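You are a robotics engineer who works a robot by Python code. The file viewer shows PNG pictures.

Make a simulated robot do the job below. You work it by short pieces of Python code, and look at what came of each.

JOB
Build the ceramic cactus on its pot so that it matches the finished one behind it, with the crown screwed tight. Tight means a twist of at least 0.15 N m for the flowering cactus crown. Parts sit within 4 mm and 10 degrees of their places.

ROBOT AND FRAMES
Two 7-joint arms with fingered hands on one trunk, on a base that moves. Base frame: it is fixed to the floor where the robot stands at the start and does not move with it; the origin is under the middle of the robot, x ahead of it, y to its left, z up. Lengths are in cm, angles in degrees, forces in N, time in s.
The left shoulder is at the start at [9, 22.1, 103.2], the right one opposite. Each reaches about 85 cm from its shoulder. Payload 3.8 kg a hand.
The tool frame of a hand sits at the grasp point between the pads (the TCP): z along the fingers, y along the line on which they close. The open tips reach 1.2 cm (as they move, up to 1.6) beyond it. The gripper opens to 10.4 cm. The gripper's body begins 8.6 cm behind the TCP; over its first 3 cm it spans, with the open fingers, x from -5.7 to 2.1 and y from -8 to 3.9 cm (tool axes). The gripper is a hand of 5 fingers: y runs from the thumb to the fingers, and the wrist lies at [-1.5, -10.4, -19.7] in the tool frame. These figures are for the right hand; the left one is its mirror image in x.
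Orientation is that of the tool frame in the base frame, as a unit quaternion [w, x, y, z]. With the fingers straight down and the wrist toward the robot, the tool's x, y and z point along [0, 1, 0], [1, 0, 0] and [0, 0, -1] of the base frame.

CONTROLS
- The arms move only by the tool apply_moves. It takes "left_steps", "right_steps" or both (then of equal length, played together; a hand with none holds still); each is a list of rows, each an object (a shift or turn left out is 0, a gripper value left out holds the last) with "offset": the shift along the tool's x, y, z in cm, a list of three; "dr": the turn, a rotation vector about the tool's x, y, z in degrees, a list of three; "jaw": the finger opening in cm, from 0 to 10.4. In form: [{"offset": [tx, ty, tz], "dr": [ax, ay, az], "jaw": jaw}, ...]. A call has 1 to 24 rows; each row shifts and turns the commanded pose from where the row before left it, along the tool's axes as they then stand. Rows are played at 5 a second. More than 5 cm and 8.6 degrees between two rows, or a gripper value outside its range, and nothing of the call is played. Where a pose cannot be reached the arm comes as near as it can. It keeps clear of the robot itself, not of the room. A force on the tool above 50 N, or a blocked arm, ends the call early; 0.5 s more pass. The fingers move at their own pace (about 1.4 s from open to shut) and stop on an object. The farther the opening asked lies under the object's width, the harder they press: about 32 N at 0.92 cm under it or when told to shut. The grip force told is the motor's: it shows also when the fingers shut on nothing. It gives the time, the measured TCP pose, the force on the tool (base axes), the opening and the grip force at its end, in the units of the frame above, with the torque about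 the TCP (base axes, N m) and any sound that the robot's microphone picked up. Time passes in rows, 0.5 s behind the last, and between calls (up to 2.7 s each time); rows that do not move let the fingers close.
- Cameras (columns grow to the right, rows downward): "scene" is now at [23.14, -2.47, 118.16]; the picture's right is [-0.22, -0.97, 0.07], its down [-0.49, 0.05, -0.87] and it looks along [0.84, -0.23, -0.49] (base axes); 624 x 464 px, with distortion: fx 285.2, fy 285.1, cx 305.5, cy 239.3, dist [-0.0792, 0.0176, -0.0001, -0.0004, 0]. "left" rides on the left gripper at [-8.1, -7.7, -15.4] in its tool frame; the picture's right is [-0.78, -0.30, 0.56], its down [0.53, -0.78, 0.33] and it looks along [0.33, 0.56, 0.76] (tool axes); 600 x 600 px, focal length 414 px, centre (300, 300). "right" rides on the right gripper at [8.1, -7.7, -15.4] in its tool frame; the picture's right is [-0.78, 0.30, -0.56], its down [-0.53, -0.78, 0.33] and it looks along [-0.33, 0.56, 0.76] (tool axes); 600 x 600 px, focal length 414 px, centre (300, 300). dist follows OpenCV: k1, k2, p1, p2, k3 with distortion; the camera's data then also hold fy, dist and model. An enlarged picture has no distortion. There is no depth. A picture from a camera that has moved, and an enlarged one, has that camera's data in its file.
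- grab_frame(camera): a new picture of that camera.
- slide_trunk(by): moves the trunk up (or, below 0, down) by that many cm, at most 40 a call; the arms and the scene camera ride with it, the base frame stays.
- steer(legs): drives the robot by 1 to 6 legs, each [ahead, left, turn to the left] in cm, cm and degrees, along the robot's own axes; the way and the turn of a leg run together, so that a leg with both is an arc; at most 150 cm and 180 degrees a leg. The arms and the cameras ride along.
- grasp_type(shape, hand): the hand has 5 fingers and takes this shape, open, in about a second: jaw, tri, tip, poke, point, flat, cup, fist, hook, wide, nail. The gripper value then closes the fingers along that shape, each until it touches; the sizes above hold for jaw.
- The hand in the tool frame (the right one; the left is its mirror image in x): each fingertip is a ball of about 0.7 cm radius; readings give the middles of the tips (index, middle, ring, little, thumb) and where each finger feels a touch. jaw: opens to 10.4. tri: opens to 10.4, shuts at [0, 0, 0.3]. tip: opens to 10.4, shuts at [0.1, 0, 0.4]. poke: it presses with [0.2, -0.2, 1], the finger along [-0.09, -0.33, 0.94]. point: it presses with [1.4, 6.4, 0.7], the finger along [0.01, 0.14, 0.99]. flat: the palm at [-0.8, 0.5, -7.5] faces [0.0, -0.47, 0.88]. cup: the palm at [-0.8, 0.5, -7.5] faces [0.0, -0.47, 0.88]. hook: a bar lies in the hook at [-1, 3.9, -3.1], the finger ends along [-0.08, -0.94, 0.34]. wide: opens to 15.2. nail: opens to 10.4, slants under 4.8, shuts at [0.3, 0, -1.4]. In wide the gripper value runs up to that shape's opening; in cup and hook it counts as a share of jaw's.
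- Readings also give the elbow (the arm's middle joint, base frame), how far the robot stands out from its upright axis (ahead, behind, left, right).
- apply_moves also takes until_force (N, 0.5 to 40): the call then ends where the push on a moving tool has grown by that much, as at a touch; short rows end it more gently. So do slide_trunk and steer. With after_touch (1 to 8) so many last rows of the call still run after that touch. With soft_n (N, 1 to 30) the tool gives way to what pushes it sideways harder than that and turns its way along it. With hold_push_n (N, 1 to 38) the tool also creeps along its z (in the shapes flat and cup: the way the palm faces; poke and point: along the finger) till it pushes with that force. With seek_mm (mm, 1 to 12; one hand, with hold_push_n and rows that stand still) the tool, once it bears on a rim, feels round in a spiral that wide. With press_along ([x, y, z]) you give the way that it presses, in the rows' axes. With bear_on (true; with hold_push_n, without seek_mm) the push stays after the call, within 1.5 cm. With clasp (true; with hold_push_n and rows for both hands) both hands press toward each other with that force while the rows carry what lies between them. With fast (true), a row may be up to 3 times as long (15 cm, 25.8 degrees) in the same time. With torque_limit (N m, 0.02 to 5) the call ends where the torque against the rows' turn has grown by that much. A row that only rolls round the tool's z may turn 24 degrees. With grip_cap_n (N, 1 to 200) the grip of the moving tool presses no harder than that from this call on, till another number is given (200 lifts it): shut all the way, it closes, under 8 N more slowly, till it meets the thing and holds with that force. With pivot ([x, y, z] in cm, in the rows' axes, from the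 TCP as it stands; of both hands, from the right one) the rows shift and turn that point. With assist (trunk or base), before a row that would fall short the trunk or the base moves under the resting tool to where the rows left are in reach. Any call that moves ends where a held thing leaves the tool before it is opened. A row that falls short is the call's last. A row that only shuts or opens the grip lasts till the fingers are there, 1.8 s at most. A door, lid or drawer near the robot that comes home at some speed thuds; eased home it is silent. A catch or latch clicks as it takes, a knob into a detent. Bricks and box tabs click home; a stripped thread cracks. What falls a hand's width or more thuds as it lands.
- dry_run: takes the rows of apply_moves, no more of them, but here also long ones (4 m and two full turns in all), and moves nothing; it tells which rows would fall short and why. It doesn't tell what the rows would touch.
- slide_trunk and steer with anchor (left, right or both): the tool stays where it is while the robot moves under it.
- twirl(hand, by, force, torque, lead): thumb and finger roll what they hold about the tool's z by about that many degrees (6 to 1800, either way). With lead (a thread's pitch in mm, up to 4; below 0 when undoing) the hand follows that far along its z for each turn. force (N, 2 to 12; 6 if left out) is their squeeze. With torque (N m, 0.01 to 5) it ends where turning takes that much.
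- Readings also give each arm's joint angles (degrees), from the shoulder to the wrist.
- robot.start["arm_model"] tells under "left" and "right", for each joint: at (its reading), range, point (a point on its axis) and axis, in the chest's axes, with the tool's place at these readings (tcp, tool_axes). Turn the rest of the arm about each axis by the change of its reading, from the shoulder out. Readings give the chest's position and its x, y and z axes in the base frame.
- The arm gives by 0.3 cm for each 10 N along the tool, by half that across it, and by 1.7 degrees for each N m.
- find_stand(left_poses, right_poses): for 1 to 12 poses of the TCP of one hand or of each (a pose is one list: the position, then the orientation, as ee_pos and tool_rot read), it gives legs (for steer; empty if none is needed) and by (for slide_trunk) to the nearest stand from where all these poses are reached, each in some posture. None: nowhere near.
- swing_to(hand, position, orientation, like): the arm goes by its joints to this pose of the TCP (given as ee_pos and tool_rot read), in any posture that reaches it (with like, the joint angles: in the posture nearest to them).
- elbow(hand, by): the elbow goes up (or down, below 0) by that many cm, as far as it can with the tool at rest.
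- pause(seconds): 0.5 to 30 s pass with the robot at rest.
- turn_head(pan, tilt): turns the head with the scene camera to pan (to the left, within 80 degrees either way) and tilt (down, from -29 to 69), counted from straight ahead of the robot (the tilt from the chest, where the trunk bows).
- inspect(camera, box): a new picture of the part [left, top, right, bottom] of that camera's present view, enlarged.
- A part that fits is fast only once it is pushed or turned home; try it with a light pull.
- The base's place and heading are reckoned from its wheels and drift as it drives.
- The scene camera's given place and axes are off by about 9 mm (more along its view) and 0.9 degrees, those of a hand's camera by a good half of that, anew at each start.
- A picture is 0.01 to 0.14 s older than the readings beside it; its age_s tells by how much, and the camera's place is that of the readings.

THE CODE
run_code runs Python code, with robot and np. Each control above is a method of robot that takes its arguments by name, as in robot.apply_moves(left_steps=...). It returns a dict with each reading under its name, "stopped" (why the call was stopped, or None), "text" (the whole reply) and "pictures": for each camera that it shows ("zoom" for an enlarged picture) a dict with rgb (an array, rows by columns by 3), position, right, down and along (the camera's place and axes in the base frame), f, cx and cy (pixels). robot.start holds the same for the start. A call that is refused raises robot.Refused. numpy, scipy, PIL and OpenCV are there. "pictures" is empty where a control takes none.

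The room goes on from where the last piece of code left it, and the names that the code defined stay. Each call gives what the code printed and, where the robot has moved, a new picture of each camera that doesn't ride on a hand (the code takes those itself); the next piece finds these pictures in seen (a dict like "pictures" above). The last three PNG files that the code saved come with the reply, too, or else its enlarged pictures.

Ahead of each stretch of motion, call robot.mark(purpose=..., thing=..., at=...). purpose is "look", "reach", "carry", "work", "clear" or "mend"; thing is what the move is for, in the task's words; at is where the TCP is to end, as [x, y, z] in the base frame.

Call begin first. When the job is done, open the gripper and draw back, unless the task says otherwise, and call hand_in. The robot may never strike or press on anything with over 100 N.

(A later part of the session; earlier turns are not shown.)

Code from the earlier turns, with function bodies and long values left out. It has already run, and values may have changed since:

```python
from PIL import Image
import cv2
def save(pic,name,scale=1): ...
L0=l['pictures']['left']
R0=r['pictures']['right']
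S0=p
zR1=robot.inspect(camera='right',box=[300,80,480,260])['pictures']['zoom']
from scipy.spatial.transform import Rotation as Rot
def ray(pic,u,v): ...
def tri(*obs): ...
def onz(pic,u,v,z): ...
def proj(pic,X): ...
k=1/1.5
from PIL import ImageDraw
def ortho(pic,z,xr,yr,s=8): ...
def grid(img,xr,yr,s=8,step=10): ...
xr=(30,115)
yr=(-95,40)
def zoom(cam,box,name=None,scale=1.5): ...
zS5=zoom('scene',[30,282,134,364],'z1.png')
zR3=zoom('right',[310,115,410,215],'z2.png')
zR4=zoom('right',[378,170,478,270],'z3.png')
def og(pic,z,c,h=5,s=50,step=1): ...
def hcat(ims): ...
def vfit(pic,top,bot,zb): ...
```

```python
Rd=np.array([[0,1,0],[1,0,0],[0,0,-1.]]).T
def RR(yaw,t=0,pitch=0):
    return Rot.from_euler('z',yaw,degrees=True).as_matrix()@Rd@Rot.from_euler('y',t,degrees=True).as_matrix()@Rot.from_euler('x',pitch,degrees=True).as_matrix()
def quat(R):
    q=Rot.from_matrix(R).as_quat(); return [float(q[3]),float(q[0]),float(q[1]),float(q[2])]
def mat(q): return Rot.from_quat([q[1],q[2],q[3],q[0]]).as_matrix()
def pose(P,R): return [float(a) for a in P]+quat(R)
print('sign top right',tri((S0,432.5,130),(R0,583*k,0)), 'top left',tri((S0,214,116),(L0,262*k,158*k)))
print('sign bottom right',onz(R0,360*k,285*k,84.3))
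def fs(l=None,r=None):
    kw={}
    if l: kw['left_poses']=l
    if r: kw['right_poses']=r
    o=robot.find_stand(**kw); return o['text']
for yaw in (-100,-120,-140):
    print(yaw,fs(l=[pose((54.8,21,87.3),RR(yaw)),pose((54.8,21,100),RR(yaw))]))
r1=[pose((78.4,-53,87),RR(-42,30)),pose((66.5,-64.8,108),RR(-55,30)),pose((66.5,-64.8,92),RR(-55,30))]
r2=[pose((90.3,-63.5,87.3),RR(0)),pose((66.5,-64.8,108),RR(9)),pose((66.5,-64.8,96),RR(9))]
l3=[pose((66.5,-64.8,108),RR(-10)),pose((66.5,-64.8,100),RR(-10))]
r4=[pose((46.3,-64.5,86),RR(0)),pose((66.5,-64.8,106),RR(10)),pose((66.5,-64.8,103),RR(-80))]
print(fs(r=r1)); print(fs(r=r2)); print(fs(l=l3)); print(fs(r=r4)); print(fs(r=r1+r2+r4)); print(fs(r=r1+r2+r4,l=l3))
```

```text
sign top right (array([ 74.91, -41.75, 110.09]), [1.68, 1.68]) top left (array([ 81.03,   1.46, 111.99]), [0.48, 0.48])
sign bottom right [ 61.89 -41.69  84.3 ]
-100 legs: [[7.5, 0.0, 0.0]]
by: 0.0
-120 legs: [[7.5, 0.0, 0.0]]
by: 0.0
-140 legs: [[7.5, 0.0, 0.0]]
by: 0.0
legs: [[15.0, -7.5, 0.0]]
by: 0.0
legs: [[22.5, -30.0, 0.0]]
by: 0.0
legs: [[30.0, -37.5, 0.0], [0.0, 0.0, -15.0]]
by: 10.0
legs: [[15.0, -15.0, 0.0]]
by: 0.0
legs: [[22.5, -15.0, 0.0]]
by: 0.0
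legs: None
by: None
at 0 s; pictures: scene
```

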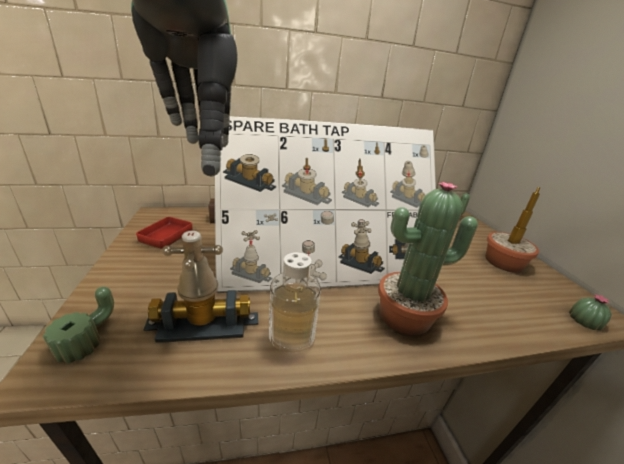

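```python
from scipy.optimize import least_squares
AM=robot.start['arm_model']
def fk(side,q,chest):
    m=AM[side]; cp,cR=chest
    R=np.eye(3); t=np.zeros(3); pts=[]
    for i in range(7):
        p0=np.array(m['point'][i]); a=np.array(m['axis'][i]); a=a/np.linalg.norm(a)
        pts.append(cp+cR@(R@p0+t))
        th=np.radians(q[i]-m['at'][i]); K=np.array([[0,-a[2],a[1]],[a[2],0,-a[0]],[-a[1],a[0],0]])
        Ri=np.eye(3)+np.sin(th)*K+(1-np.cos(th))*K@K
        t=R@(p0-Ri@p0)+t; R=R@Ri
    P=cp+cR@(R@np.array(m['tcp'])+t); TR=cR@R@np.array(m['tool_axes']).T
    return P,TR,np.array(pts)
def chest_of(r): return np.array(r['chest position']),np.array(r['chest axes']).T
C0=chest_of(robot.start)
for s in ('left','right'):
    P,TR,pts=fk(s,robot.start[s+'_joint angles'],C0); print(P,pts[3],pts[5],TR.T@(pts[5]-P))
def ik(side,P,R,chest,q0,w=0.002,elb=None,margin=3):
    lo,hi=np.array(AM[side]['range']).T; lo=lo+margin; hi=hi-margin
    q0=np.clip(q0,lo+.01,hi-.01)
    def f(q):
        p,r,pts=fk(side,q,chest)
        e=[p-P,np.degrees(Rot.from_matrix(r@R.T).as_rotvec())*0.3,w*(q-q0)]
        if elb is not None: e.append(0.02*(pts[3]-elb))
        return np.concatenate(e)
    s=least_squares(f,q0,bounds=(lo,hi),max_nfev=60)
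    return s.x,np.linalg.norm(s.fun[:6]),fk(side,s.x,chest)[2]
def allik(side,P,R,chest,n=14,seed=0):
    rg=np.random.default_rng(seed); lo,hi=np.array(AM[side]['range']).T; out=[]
    for i in range(n):
        q,e,pts=ik(side,np.array(P,float),R,chest,rg.uniform(lo*.7,hi*.7),w=0.0005)
        out.append((e,q,pts))
    out.sort(key=lambda a:a[0]); return out
def mkchest(x,y,h,z=104.3,pitch=16.4,fw=5.1):
    Rz=Rot.from_euler('z',h,degrees=True).as_matrix()
    return np.array([x,y,0])+Rz@np.array([fw,0,z]),Rz@Rot.from_euler('y',pitch,degrees=True).as_matrix()
for e,q,pts in allik('left',(54.8,21,87.3),RR(-120),mkchest(10,0,0))[:8]: print(round(e,2),q,pts[3],pts[5])
def rows_to(side,cur,P,R):
    P0=np.array(cur[side+'_ee_pos']); R0_=mat(cur[side+'_tool_rot'])
    return [{'offset':(R0_.T@(np.array(P)-P0)).tolist(),'dr':np.degrees(Rot.from_matrix(R0_.T@R).as_rotvec()).tolist()}]
print(robot.dry_run(left_steps=rows_to('left',robot.start,(54.8,21,100),RR(-120)))['text'])
```

```text
[ 53.85  -1.04 112.05] [ 37.03  25.31 111.19] [ 43.42   0.43 131.79] [  1.49 -10.44 -19.73]
[ 29.41 -45.26 111.15] [  4.38 -51.01 101.67] [ 18.98 -46.75 130.89] [ -1.49 -10.44 -19.73]
0.0 [ 98.5   64.23 -74.3  103.35 -54.83  92.21 102.29] [ 34.13  47.18 101.9 ] [ 61.32  29.3  107.03]
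0.0 [  64.03   48.21  -27.96  103.34  107.05 -112.    -67.85] [35.82 42.97 91.32] [ 61.33  29.29 107.03]
0.0 [-34.35 121.38  47.85 103.36 -34.85  77.75  87.82] [ 33.4   45.9  112.47] [ 61.32  29.3  107.03]
0.0 [ 66.54  51.08 -32.12 103.35 -70.62 109.2  111.16] [35.54 43.85 92.58] [ 61.32  29.3  107.03]
0.0 [-22.56 129.81  30.74 103.36 -23.77  72.96  79.02] [ 33.38  43.58 117.04] [ 61.32  29.3  107.03]
0.0 [  64.03   48.21  -27.96  103.34  107.04 -112.    -67.84] [35.82 42.97 91.32] [ 61.33  29.29 107.03]
0.0 [  64.03   48.21  -27.96  103.34  107.04 -112.    -67.84] [35.82 42.97 91.32] [ 61.33  29.29 107.03]
0.0 [ 122.58   64.45 -103.23  103.34  -46.22   84.99   96.36] [ 33.69  47.22 106.78] [ 61.32  29.3  107.03]
every row is in reach
left fingertips at the last pose, as now bent (base frame): [[51.2, 16.3, 99.8], [52.6, 15.4, 99.7], [54.1, 14.4, 100.1], [55.5, 13.9, 102.0], [57.6, 26.1, 100.0]]
at 0 s; pictures: scene
```

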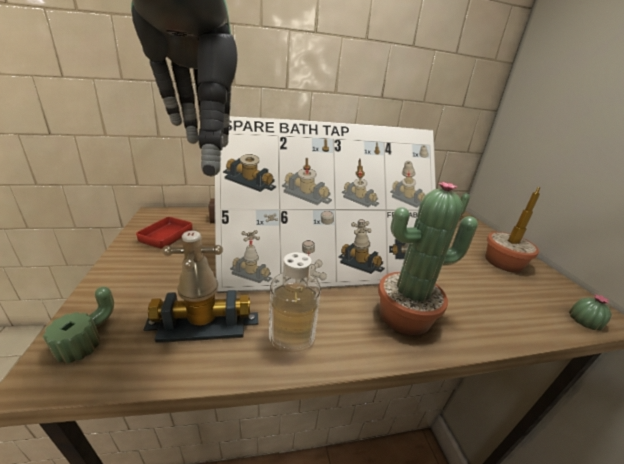

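```python
def show(r,keys=None):
    print(r['text'] if keys is None else {k:r.get(k) for k in keys})
robot.mark(purpose='reach',thing='short-arm cactus ring',at=[54.8,21,87.3])
cur=robot.slide_trunk(by=18,anchor='both'); show(cur)
```

```text
t: 3.3
left_ee_pos: [53.96, -1.09, 111.93]
left_tool_rot: [0.0, 0.707, 0.707, -0.001]
left_force: [-0.2, -0.6, 0.1]
left_torque: [0.0, 0.02, 0.0]
left_width: 10.34
left_grasp_force: 0.0
left_shape: jaw
left_fingertips: [[-0.68, 5.77, 0.38], [1.19, 5.94, 0.4], [2.76, 6.01, 0.02], [4.32, 5.68, -1.93], [-0.01, -5.94, 0.21]]
left_joint angles: [88.2, 19.2, -69.7, 93.1, 50.7, -94.8, 64.9]
left_elbow: [31.39, 29.19, 121.3]
right_ee_pos: [29.45, -45.34, 111.01]
right_tool_rot: [-0.001, 0.707, 0.707, -0.001]
right_force: [0.3, 0.9, -1.0]
right_torque: [-0.01, 0.0, 0.01]
right_width: 10.4
right_grasp_force: 0.0
right_shape: jaw
right_fingertips: [[0.58, 5.76, 0.28], [-1.08, 5.87, 0.45], [-2.77, 5.89, 0.05], [-4.36, 5.74, -1.86], [0.01, -5.95, 0.21]]
right_joint angles: [-52.2, 53.4, 84.5, 132.5, 86.0, -83.3, 6.1]
right_elbow: [-9.52, -47.21, 114.57]
trunk travel left (down, up): [-30.5, 15.1]
robot x, y, heading: [0.06, -0.38, -0.1]
stands out: [61.6, 31.6, 36.1, 52.8]
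chest position: [-1.21, 0.04, 123.2]
chest axes: [[0.998, 0.0, -0.0626], [0.0, 1.0, 0.0001], [0.0626, -0.0001, 0.998]]
head pan, tilt: [-13.4, 13.4]
at 3 s; pictures: scene
```

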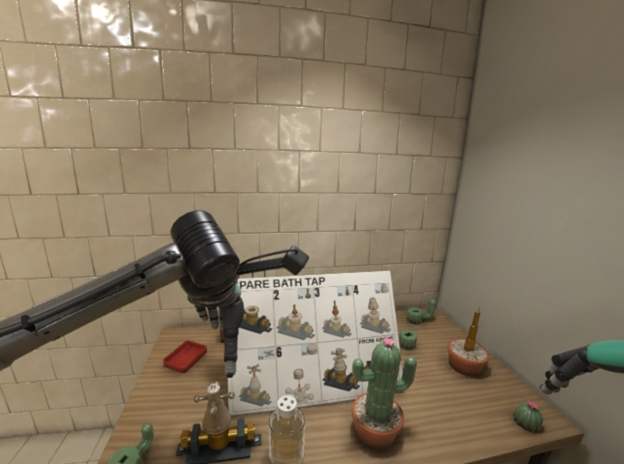

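```python
S1=seen['scene']
zS6=zoom('scene',[390,285,500,385],'z1.png')
robot.mark(purpose='look',thing='short-arm cactus ring and the floor ahead',at=[54,-1.1,112])
cur=robot.turn_head(pan=0,tilt=60)
print(cur['pictures'].keys())
S2=robot.grab_frame(camera='scene')['pictures']['scene']; save(S2,'s.png',2)
print({k:v for k,v in S2.items() if k!='rgb'})
```

```text
dict_keys([])
{'position': array([  9.79,  -0.01, 133.27]), 'right': array([ 0., -1., -0.]), 'down': array([-0.9 , -0.  , -0.45]), 'along': array([ 0.45,  0.  , -0.9 ]), 'f': 285.2, 'cx': 305.5, 'cy': 239.3, 'fy': 285.1, 'dist': array([-0.08,  0.02, -0.  , -0.  ,  0.  ]), 'model': 'radial', 'age_s': 0.03}
at 5 s; pictures: scene, z1.png, s.png
```

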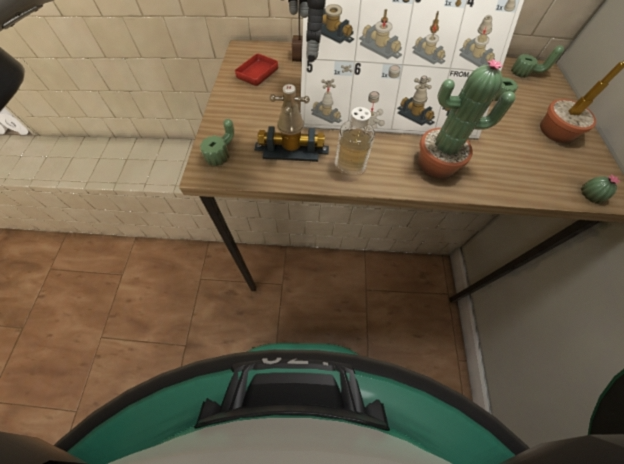

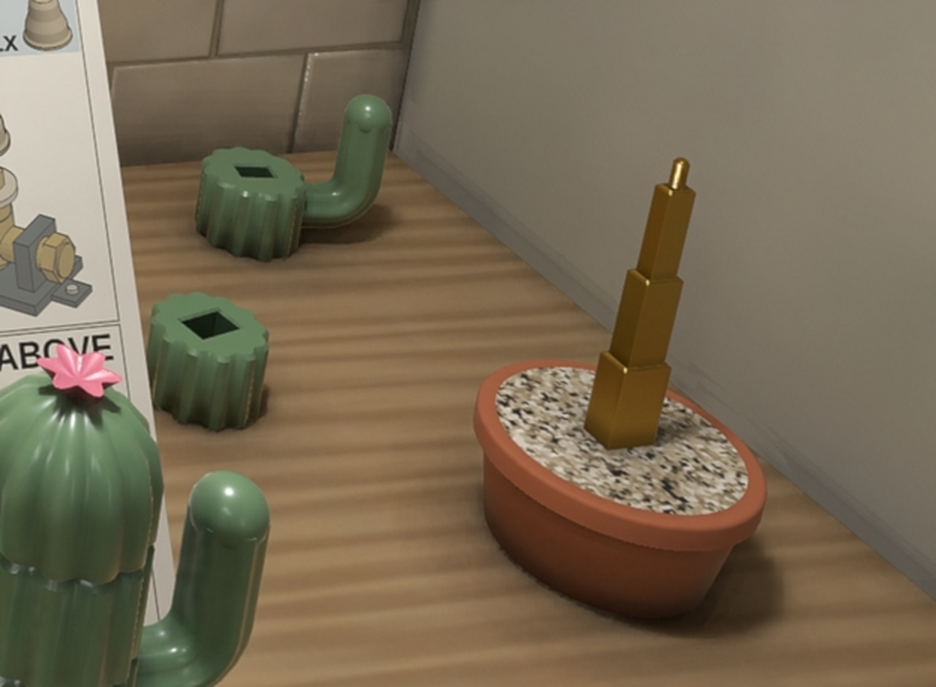

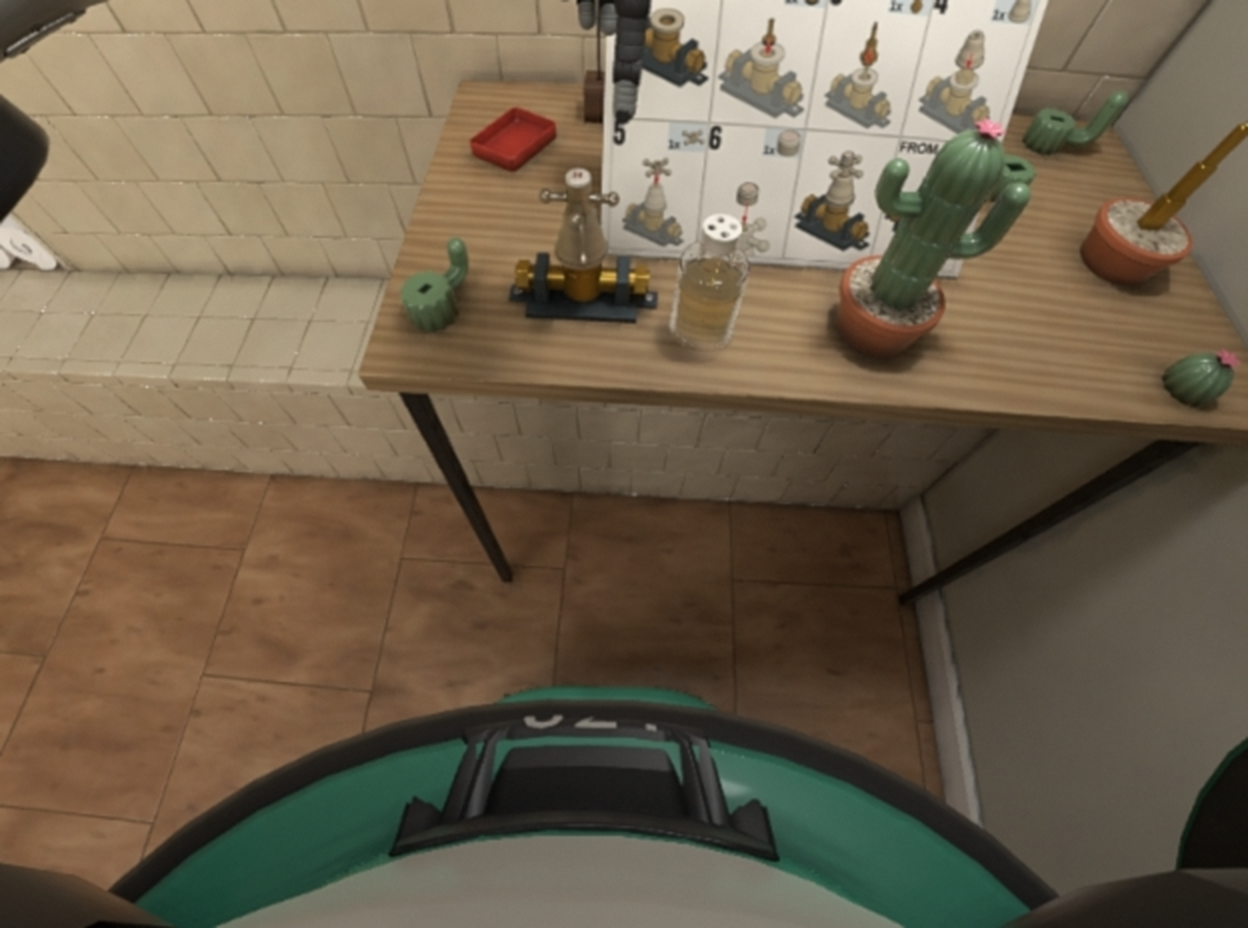

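```python
zS7=zoom('scene',[170,110,274,186],'z1.png')
def ch18(x,y,h): return mkchest(x,y,h,z=123.2,pitch=3.6,fw=-1.27)
qL=np.array(cur['left_joint angles']); qR=np.array(cur['right_joint angles'])
for base in ((23,-33,0),(23,-33,-20),(22,-30,-35),(20,-28,-50)):
    for yaw in (-5,-25):
        for z_ in (109,100.3):
            q,e,pts=ik('left',np.array([66.5,-64.8,z_]),RR(yaw),ch18(*base),qL)
            print(base,yaw,z_,round(e,2),q.round(0),pts[3].round(0),round(np.linalg.norm(pts[5]-pts[1]),1))
for yaw in (-120,-140):
    q,e,pts=ik('left',np.array([54.8,21,87.3]),RR(yaw),ch18(0,0,0),qL); print(yaw,round(e,2),q.round(0),pts[3].round(0),round(np.linalg.norm(pts[5]-pts[1]),1))
    print(robot.dry_run(left_steps=rows_to('left',cur,(54.8,21,87.3),RR(yaw)))['text'])
hcat([og(zS7,88.2,(55,21))]).save('a.png')
```

```text
(23, -33, 0) -5 109 3.78 [103. -20. -90.  68.  61. -76.  86.] [ 52. -24. 127.] 54.8
(23, -33, 0) -5 100.3 3.77 [ 87. -20. -90.  68.  45. -76.  86.] [ 52. -24. 120.] 54.7
(23, -33, 0) -25 109 1.88 [103. -20. -90.  65.  65. -69.  66.] [ 52. -24. 127.] 55.4
(23, -33, 0) -25 100.3 1.85 [ 87. -20. -90.  66.  50. -68.  67.] [ 52. -24. 120.] 55.4
(23, -33, -20) -5 109 0.0 [  90.  -10.  -76.   68.   44. -101.   84.] [ 57. -30. 122.] 54.7
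(23, -33, -20) -5 100.3 0.0 [ 82.  -9. -81.  69.  38. -95.  87.] [ 57. -30. 118.] 54.5
(23, -33, -20) -25 109 0.0 [ 89.  -3. -75.  77.  47. -91.  68.] [ 59. -27. 121.] 52.4
(23, -33, -20) -25 100.3 0.0 [ 81.  -1. -81.  77.  40. -84.  71.] [ 59. -26. 117.] 52.1
(22, -30, -35) -5 109 0.0 [  89.    5.  -74.   75.   43. -106.   88.] [ 61. -31. 121.] 53.0
(22, -30, -35) -5 100.3 0.0 [  81.    6.  -78.   75.   38. -100.   92.] [ 60. -30. 117.] 52.7
(22, -30, -35) -25 109 0.0 [ 88.  12. -73.  83.  46. -95.  73.] [ 63. -27. 121.] 50.4
(22, -30, -35) -25 100.3 0.0 [ 80.  13. -78.  84.  40. -89.  76.] [ 62. -27. 117.] 50.2
(20, -28, -50) -5 109 0.0 [  87.   23.  -71.   84.   43. -110.   91.] [ 63. -31. 120.] 50.1
(20, -28, -50) -5 100.3 0.0 [  79.   24.  -75.   85.   38. -103.   96.] [ 63. -30. 117.] 49.8
(20, -28, -50) -25 109 0.0 [ 85.  30. -70.  92.  46. -99.  76.] [ 65. -28. 120.] 47.5
(20, -28, -50) -25 100.3 0.0 [ 78.  32. -74.  92.  40. -92.  80.] [ 65. -27. 117.] 47.3
-120 0.01 [  67.   20.  -49.   33.   84. -100. -113.] [ 29.  30. 112.] 61.2
every row is in reach
left fingertips at the last pose, as now bent (base frame): [[51.4, 16.3, 87.2], [52.8, 15.4, 87.1], [54.3, 14.5, 87.5], [55.7, 14.0, 89.4], [57.8, 26.2, 87.3]]
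-140 0.61 [  76.    9.  -59.   11.   83. -105. -139.] [ 31.  24. 116.] 62.3
left hand would fall short: row 1 (row 1: the arm is stretched; short by 1.5 cm and 6.0 degrees; the last pose is in reach with the trunk moved by -15.0 cm; with assist the robot looks for a place from which the rows are in reach)
left fingertips at the last pose, as now bent (base frame): [[50.0, 17.8, 87.2], [51.0, 16.4, 87.1], [52.0, 15.1, 87.5], [53.2, 14.1, 89.4], [59.4, 24.9, 87.3]]
at 5 s; pictures: scene, z1.png, a.png
```

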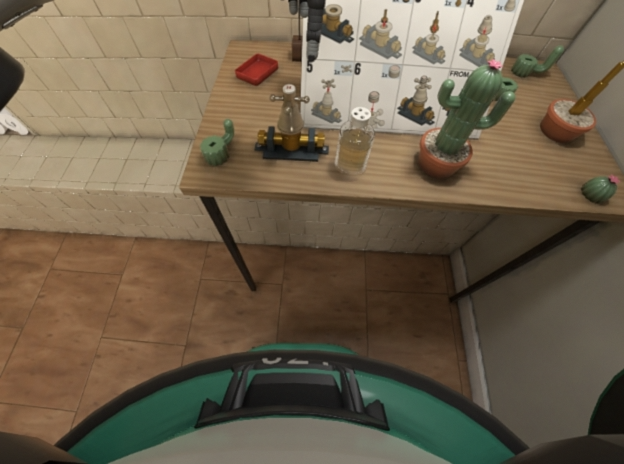

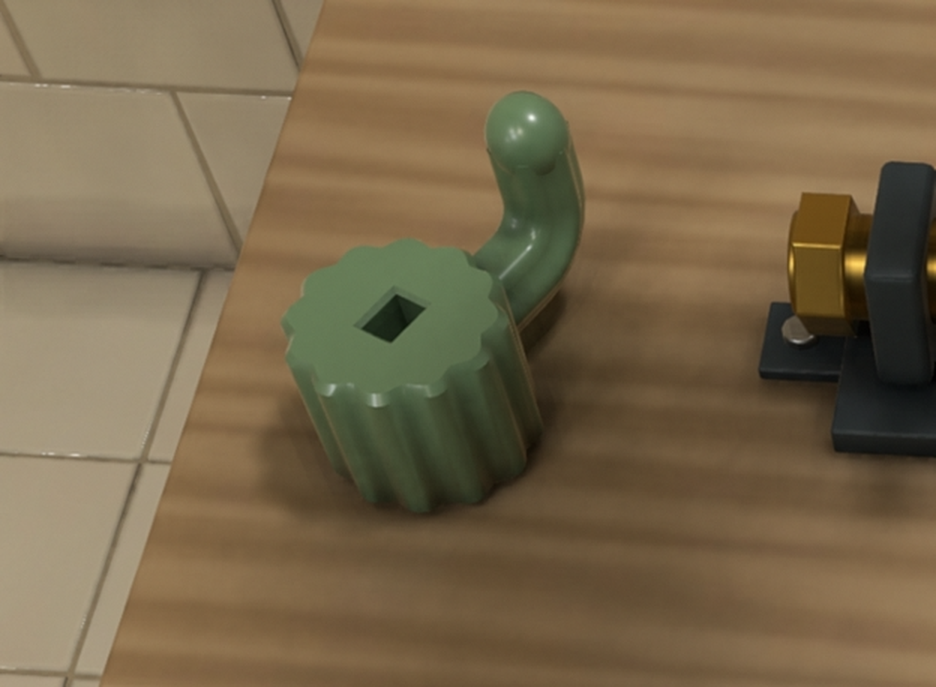

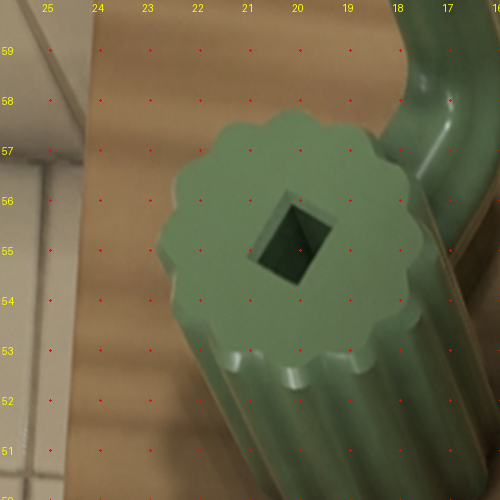

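```python
from scipy.spatial.transform import Slerp
def state(side,r=None):
    r=r or cur
    return np.array(r[side+'_ee_pos'],float),mat(r[side+'_tool_rot'])
def path(P0,R0_,wps,step=4.0,ang=8.0,n=None,ease=True,smooth=True):
    # wps: list of (P,R); returns poses along a rounded path
    Ps=[np.array(P0,float)]+[np.array(w[0],float) for w in wps]; Rs=[R0_]+[w[1] for w in wps]
    c=[0]
    for i in range(1,len(Ps)):
        a=np.degrees(Rot.from_matrix(Rs[i-1].T@Rs[i]).magnitude())
        c.append(c[-1]+max(np.linalg.norm(Ps[i]-Ps[i-1])/step,a/ang,1e-3))
    c=np.array(c); T=c[-1]
    if n is None: n=max(1,int(np.ceil(T+(1.0 if ease and T>1.5 else 0))))
    w=np.ones(n)
    if ease and n>2: w[0]=0.55; w[-1]=0.45
    s=np.cumsum(w)/w.sum()*T
    sl=Slerp(c,Rot.from_matrix(np.array(Rs)))
    def at(u):
        u=min(max(u,0),T); return np.array([np.interp(u,c,[p_[j] for p_ in Ps]) for j in range(3)])
    out=[]
    for i,u in enumerate(s):
        u=min(u,T); h=min(0.8,u,T-u) if smooth else 0
        out.append(((at(u-h)+at(u)+at(u+h))/3,sl(u).as_matrix()))
    return out
def mkrows(P0,R0_,poses,jaw=None,jaw0=None):
    rows=[]; P,R=np.array(P0,float),R0_
    for i,(p_,r_) in enumerate(poses):
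        row={'offset':(R.T@(p_-P)).tolist(),'dr':np.degrees(Rot.from_matrix(R.T@r_).as_rotvec()).tolist()}
        if jaw is not None: row['jaw']=float(jaw)
        rows.append(row); P,R=p_,r_
    return rows
def plan(side,wps,jaw=None,**kw):
    P0,R0_=state(side); return mkrows(P0,R0_,path(P0,R0_,wps,**kw),jaw)
def brief(r,sides=('left','right')):
    print('t',r['t'],'stopped:',r['stopped'],'base',r.get('robot x, y, heading'),'out',r.get('stands out'))
    for s in sides:
        R=mat(r[s+'_tool_rot']); yaw=np.degrees(np.arctan2(R[1,1],R[0,1]))
        print(' ',s,r[s+'_ee_pos'],'yaw %.1f'%yaw,'z',R[:,2].round(3),'F',r[s+'_force'],'T',r[s+'_torque'],'w',r[s+'_width'],'g',r[s+'_grasp_force'],'elb',r[s+'_elbow'],'q',r[s+'_joint angles'])
    known=('t:','left_','right_','trunk travel','robot x','stands out','chest','head pan')
    for ln in r['text'].split('\n'):
        if not ln.startswith(known) or 'touch' in ln or 'mean' in ln: print('  |',ln)
def go(side,wps,jaw=None,dry=False,pk=None,**kw):
    global cur
    rows=plan(side,wps,jaw,**(pk or {}))
    if dry: print(len(rows),robot.dry_run(**{side+'_steps':rows})['text']); return
    cur=robot.apply_moves(**{side+'_steps':rows},**kw); brief(cur,(side,)); return cur
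def grab(cam,name=None,scale=1.5):
    q=robot.grab_frame(camera=cam)['pictures'][cam]
    if name: save(q,name,scale)
    return q
robot.mark(purpose='reach',thing='short-arm cactus ring',at=[55,20.5,87.3])
cur=robot.steer(legs=[[12,0,0]],anchor='left'); brief(cur)
cur=robot.grasp_type(shape='tri',hand='left'); print(cur['left_fingertips'])
go('left',[((54,12,108),RR(-70)),((55,20.5,97),RR(-135))],jaw=8.0,dry=True)
```

```text
t 7.7 stopped: None base [11.25, 0.03, 0.0] out [49.6, 35.2, 37.4, 52.8]
  left [53.64, -1.15, 112.07] yaw -0.0 z [-0. -0. -1.] F [-0.1, 0.9, -0.6] T [-0.02, 0.01, -0.01] w 10.34 g 0.1 elb [42.13, 31.12, 120.37] q [85.5, 23.5, -67.8, 118.2, 53.3, -108.2, 80.4]
  right [41.15, -45.35, 111.17] yaw 0.2 z [-0. -0. -1.] F [0.0, 0.2, 0.9] T [-0.03, 0.02, 0.02] w 10.4 g 0.0 elb [1.88, -47.16, 114.66] q [-52.1, 53.4, 84.5, 132.5, 86.0, -83.3, 6.1]
[[-0.85, 5.79, 0.26], [0.85, 5.85, 0.36], [2.45, -0.74, -5.2], [3.73, -0.89, -5.53], [-0.01, -5.94, 0.21]]
18 every row is in reach
left fingertips at the last pose, as now bent (base frame): [[50.2, 17.1, 96.7], [51.4, 15.8, 96.6], [57.2, 19.3, 102.2], [58.2, 18.6, 102.6], [59.1, 24.7, 96.8]]
at 9 s; pictures: scene
```

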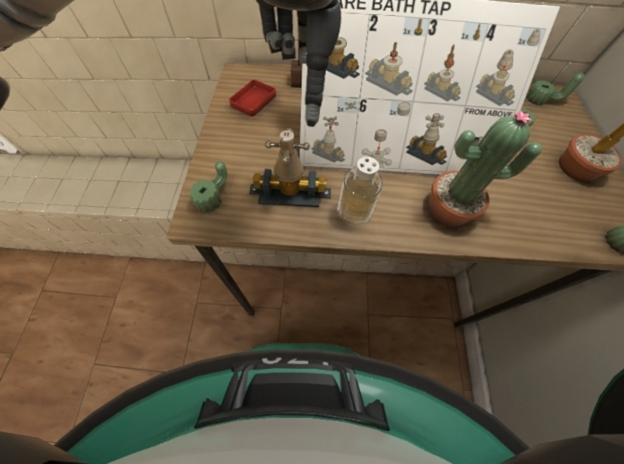

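```python
S3=seen['scene']; zS8=zoom('scene',[160,145,264,221])
L1=grab('left')
go('left',[((54,12,108),RR(-70)),((55,20.5,97),RR(-135))],jaw=8.0)
print(cur['left_fingertips'])
L2=grab('left','l.png'); cL2=cur
uv=proj(L2,(55,20.5,88))[0]; print(uv)
zL2=zoom('left',[uv[0]-75,uv[1]-75,uv[0]+75,uv[1]+75],'z1.png')
```

```text
t 12.7 stopped: None base [11.23, 0.03, 0.0] out [58.0, 35.2, 49.5, 52.8]
  left [55.01, 20.48, 96.98] yaw -135.2 z [-0. -0. -1.] F [0.1, 0.4, 0.2] T [-0.03, -0.02, -0.01] w 7.93 g 0.1 elb [34.0, 41.96, 114.82] q [67.1, 47.6, -63.1, 84.8, 108.8, -101.6, -97.5]
  | left joints allow a turn about the tool's z of: [90.0, -240.0]
[[-0.85, 4.66, 0.48], [0.87, 4.74, 0.46], [2.43, -0.67, -5.44], [3.66, -0.79, -6.21], [-0.01, -4.76, 0.36]]
[380.42 404.47]
at 13 s; pictures: scene, l.png, z1.png
```

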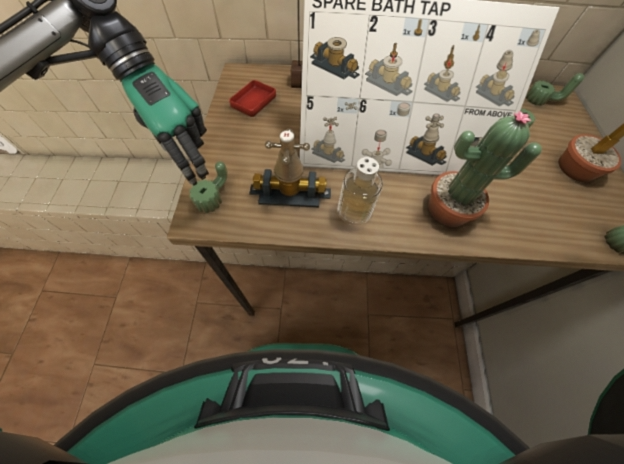

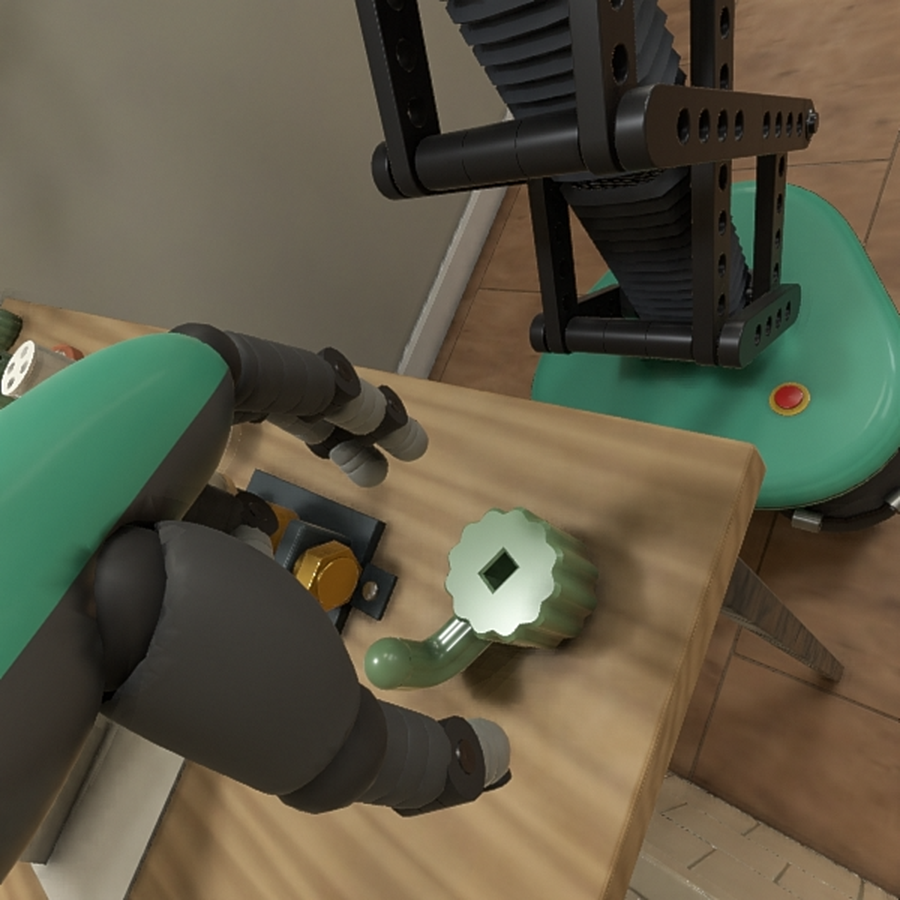

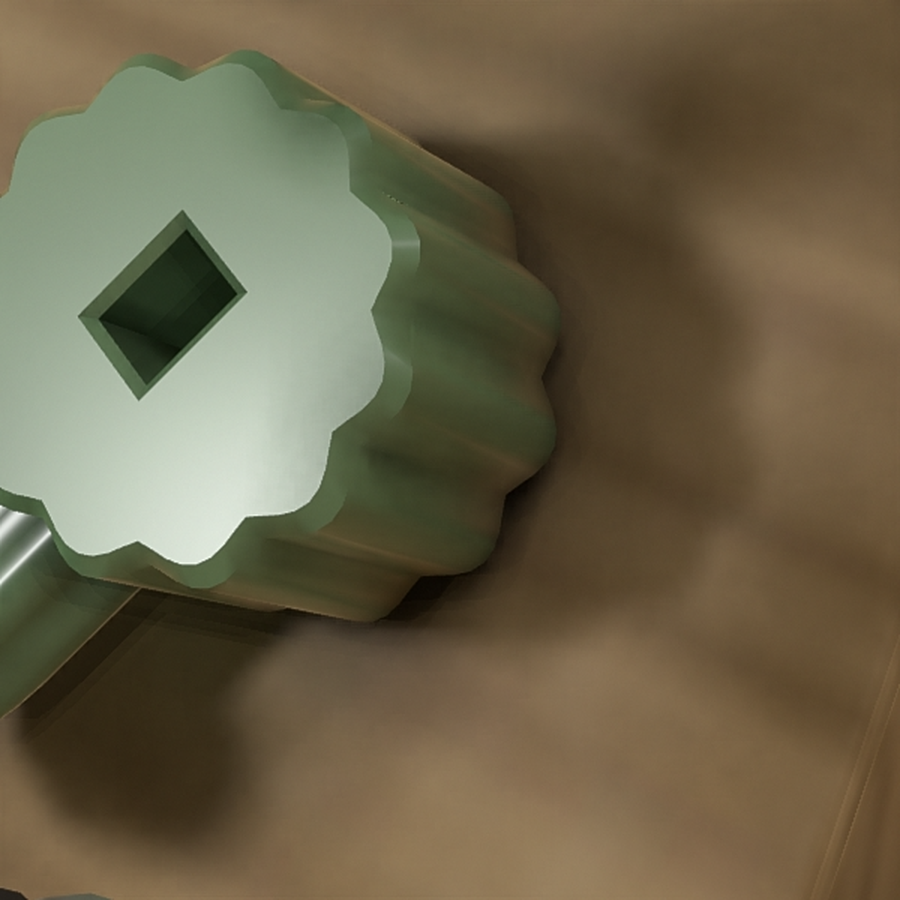

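```python
save(zS8,'z1.png',1.5)
print({k:v for k,v in L2.items() if k!='rgb'}); print({k:v for k,v in zS8.items() if k!='rgb'})
H=[(184,209),(247,292),(139,401),(78,315)]
for zz in (88.2,89,90):
    P=np.array([onz(zL2,u*k,v*k,zz) for u,v in H]); print(zz,P.mean(0),np.linalg.norm(P[0]-P[1]),np.linalg.norm(P[1]-P[2]))
# fingertips overlay
P0,R0_=state('left'); tips=P0+np.array(cur['left_fingertips'])@R0_.T
print(proj(L2,tips)*1.5)
hcat([og(zS8,88.2,(55,20)),og(zL2,88.2,(55,20))]).save('a.png')
```

```text
{'position': array([ 54.72,  31.74, 112.36]), 'right': array([-0.34,  0.76, -0.56]), 'down': array([ 0.93,  0.17, -0.33]), 'along': array([-0.16, -0.63, -0.76]), 'f': 413.5, 'cx': 300.0, 'cy': 300.0, 'age_s': 0.042}
{'position': array([ 21.26,  -0.03, 133.38]), 'right': array([ 0., -1., -0.]), 'down': array([-0.9 , -0.  , -0.45]), 'along': array([ 0.45,  0.  , -0.9 ]), 'f': 1647.5, 'cx': 864.2, 'cy': 562.3, 'age_s': 0.019}
88.2 [54.6  16.78 88.2 ] 1.2839367237318764 1.7487903877000888
89 [54.6  17.27 89.  ] 1.2414222626811549 1.690883421219954
90 [54.61 17.89 90.  ] 1.1882791863677502 1.6184997131197814
[[435.17 437.34]
 [396.99 461.65]
 [253.18 594.37]
 [193.48 617.52]
 [509.2  726.4 ]]
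at 13 s; pictures: z1.png, a.png
```

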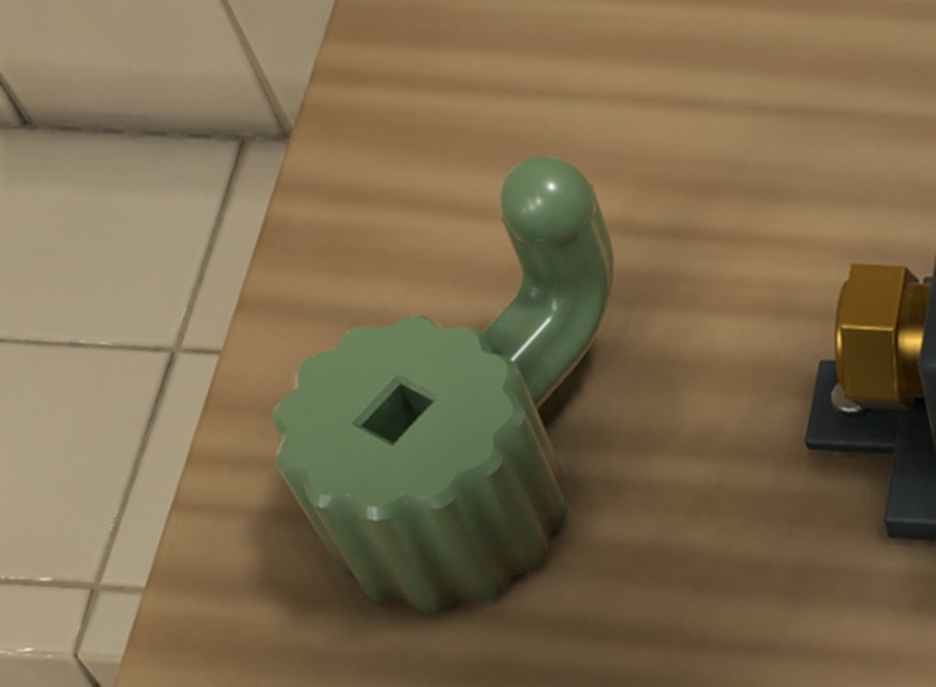

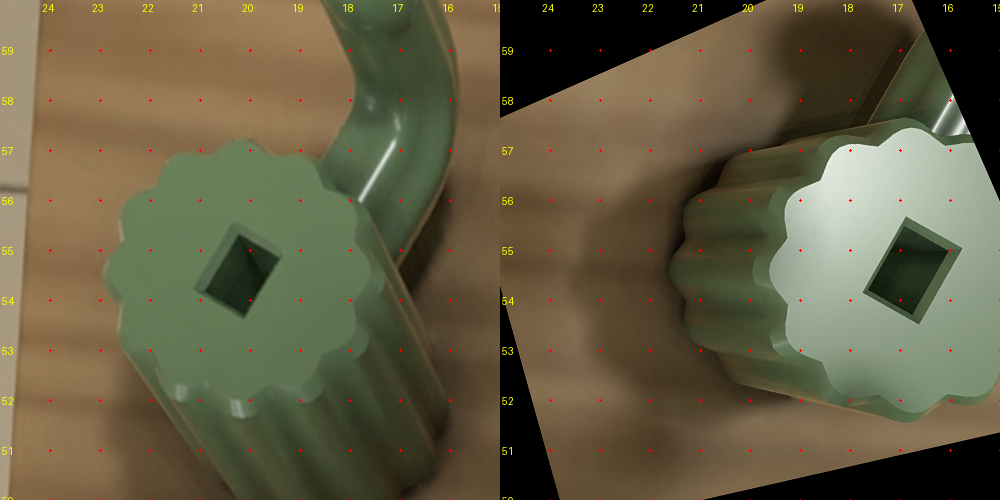

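```python
S4=seen['scene']
R1=grab('right','r.png'); cR1=cur
zS9=zoom('scene',[150,130,254,206],'z1.png')
zL3=zoom('left',[190,210,340,360],'z2.png')
zL4=zoom('left',[260,430,410,580])
print(proj(zS9,tips)*1.5); print(proj(zL3,tips)*1.5); print(proj(zL4,tips)*1.5)
```

```text
[[ 442.4   431.66]
 [ 518.98  383.05]
 [ 307.72  -51.82]
 [ 345.45 -125.15]
 [ 204.49  142.2 ]]
[[ 600.69  489.35]
 [ 447.97  586.61]
 [-127.25 1117.46]
 [-366.02 1210.03]
 [ 896.79 1645.55]]
[[ 180.69 -830.65]
 [  27.97 -733.39]
 [-547.25 -202.54]
 [-786.02 -109.97]
 [ 476.79  325.55]]
at 13 s; pictures: r.png, z1.png, z2.png
```

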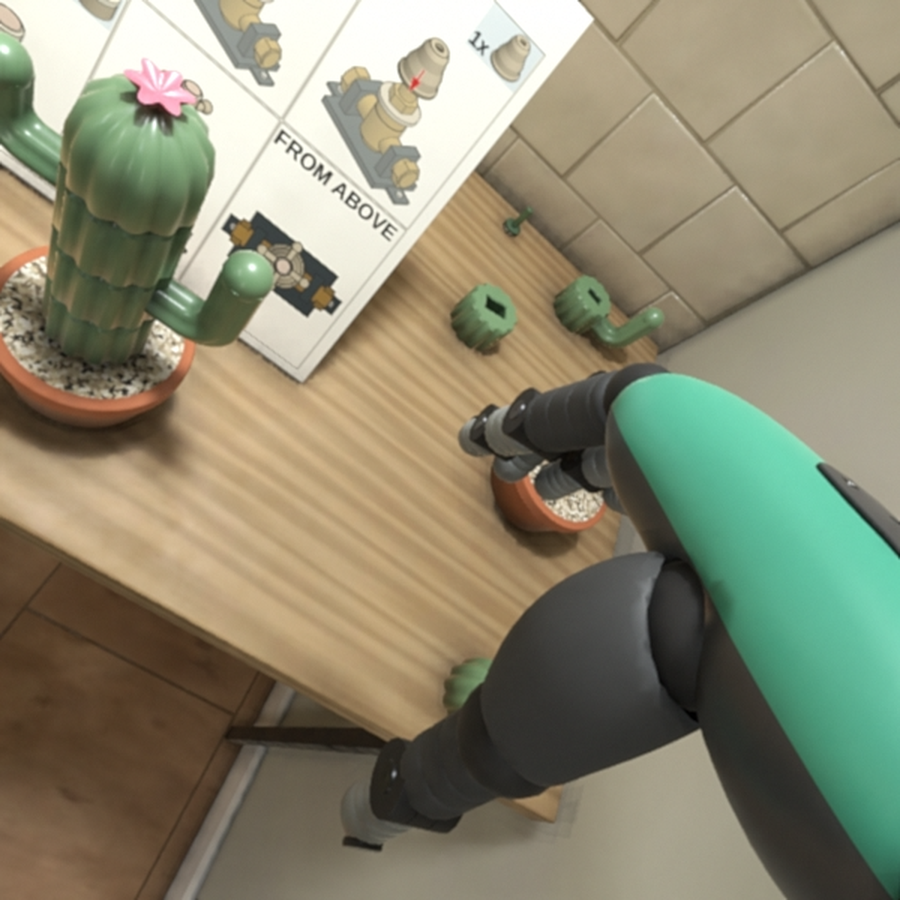

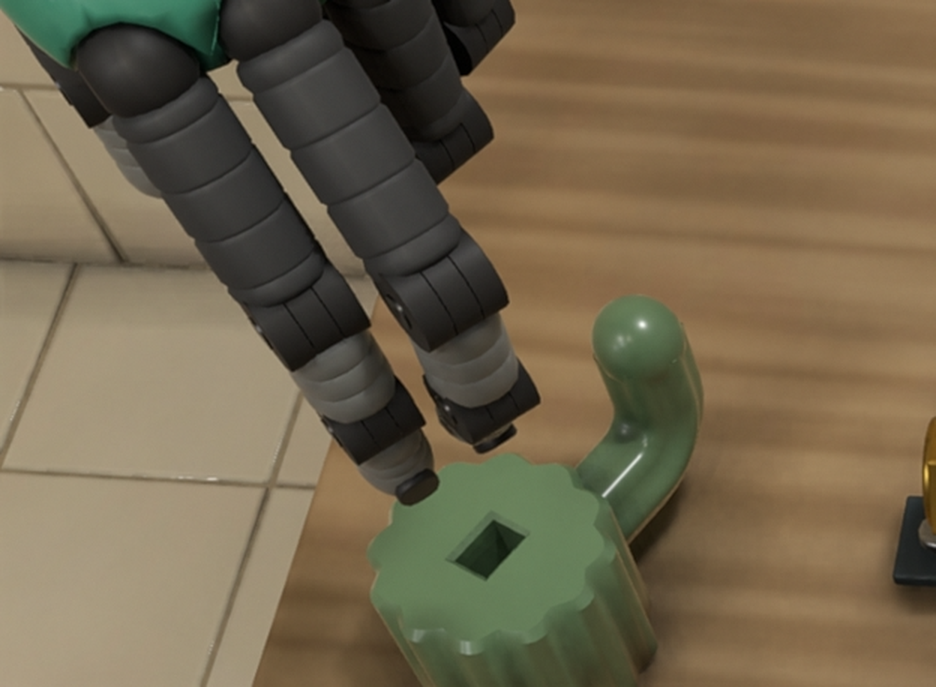

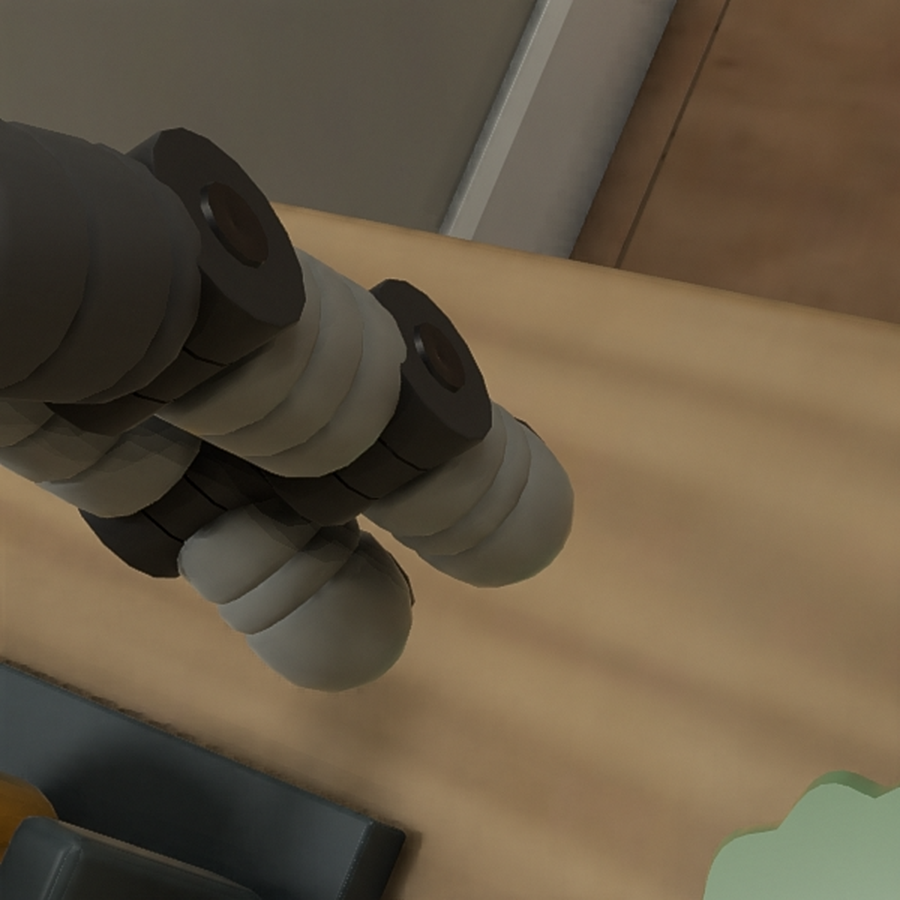

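```python
zR5=zoom('right',[290,165,390,265],'z1.png')
zR6=zoom('right',[290,240,390,340],'z2.png')
zR7=zoom('right',[210,480,310,580])
cR1tips=state('right')[0]+np.array(cur['right_fingertips'])@state('right')[1].T
print(proj(zR6,cR1tips)*1.5, proj(zR7,cR1tips)*1.5)
zRs=zoom('right',[100,0,400,300]); zSs=zoom('scene',[290,0,570,200])
# sign plane
A_=np.array([63.57,1.91,85.54]); B_=np.array([61.3,-41.6,85.3]); C_=np.array([81.03,1.46,111.99])
ex=(B_-A_)/np.linalg.norm(B_-A_); ey=C_-A_; ey-=ex*(ey@ex); ey/=np.linalg.norm(ey)
def rect(pic,s=16):
    a,b=np.meshgrid(np.arange(-2,46,1/s),np.arange(34,-2,-1/s))
    P=A_+a.ravel()[:,None]*ex+b.ravel()[:,None]*ey
    uv=proj(pic,P).astype(np.float32); mx,my=uv[:,0].reshape(a.shape),uv[:,1].reshape(a.shape)
    return cv2.remap(pic['rgb'],mx,my,cv2.INTER_CUBIC),mx,my
views={'S0':S0,'S1':S1,'S2':S2,'zSs':zSs,'L0':L0,'L1':L1,'R0':R0,'R1':R1}
rv={n:rect(v) for n,v in views.items()}
im=np.vstack([np.hstack([rv[n][0] for n in ('S0','S1','S2','zSs')]),np.hstack([rv[n][0] for n in ('L0','L1','R0','R1')])])
save(im,'a.png',0.5)
save(zR7,'z3.png',1)
```

```text
[[ 269.93  330.3 ]
 [ 464.56  477.84]
 [ 709.04  600.98]
 [1118.12  660.54]
 [-371.   2476.65]] [[  989.93 -1829.7 ]
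 [ 1184.56 -1682.16]
 [ 1429.04 -1559.02]
 [ 1838.12 -1499.46]
 [  349.     316.65]]
at 13 s; pictures: z2.png, a.png, z3.png
```

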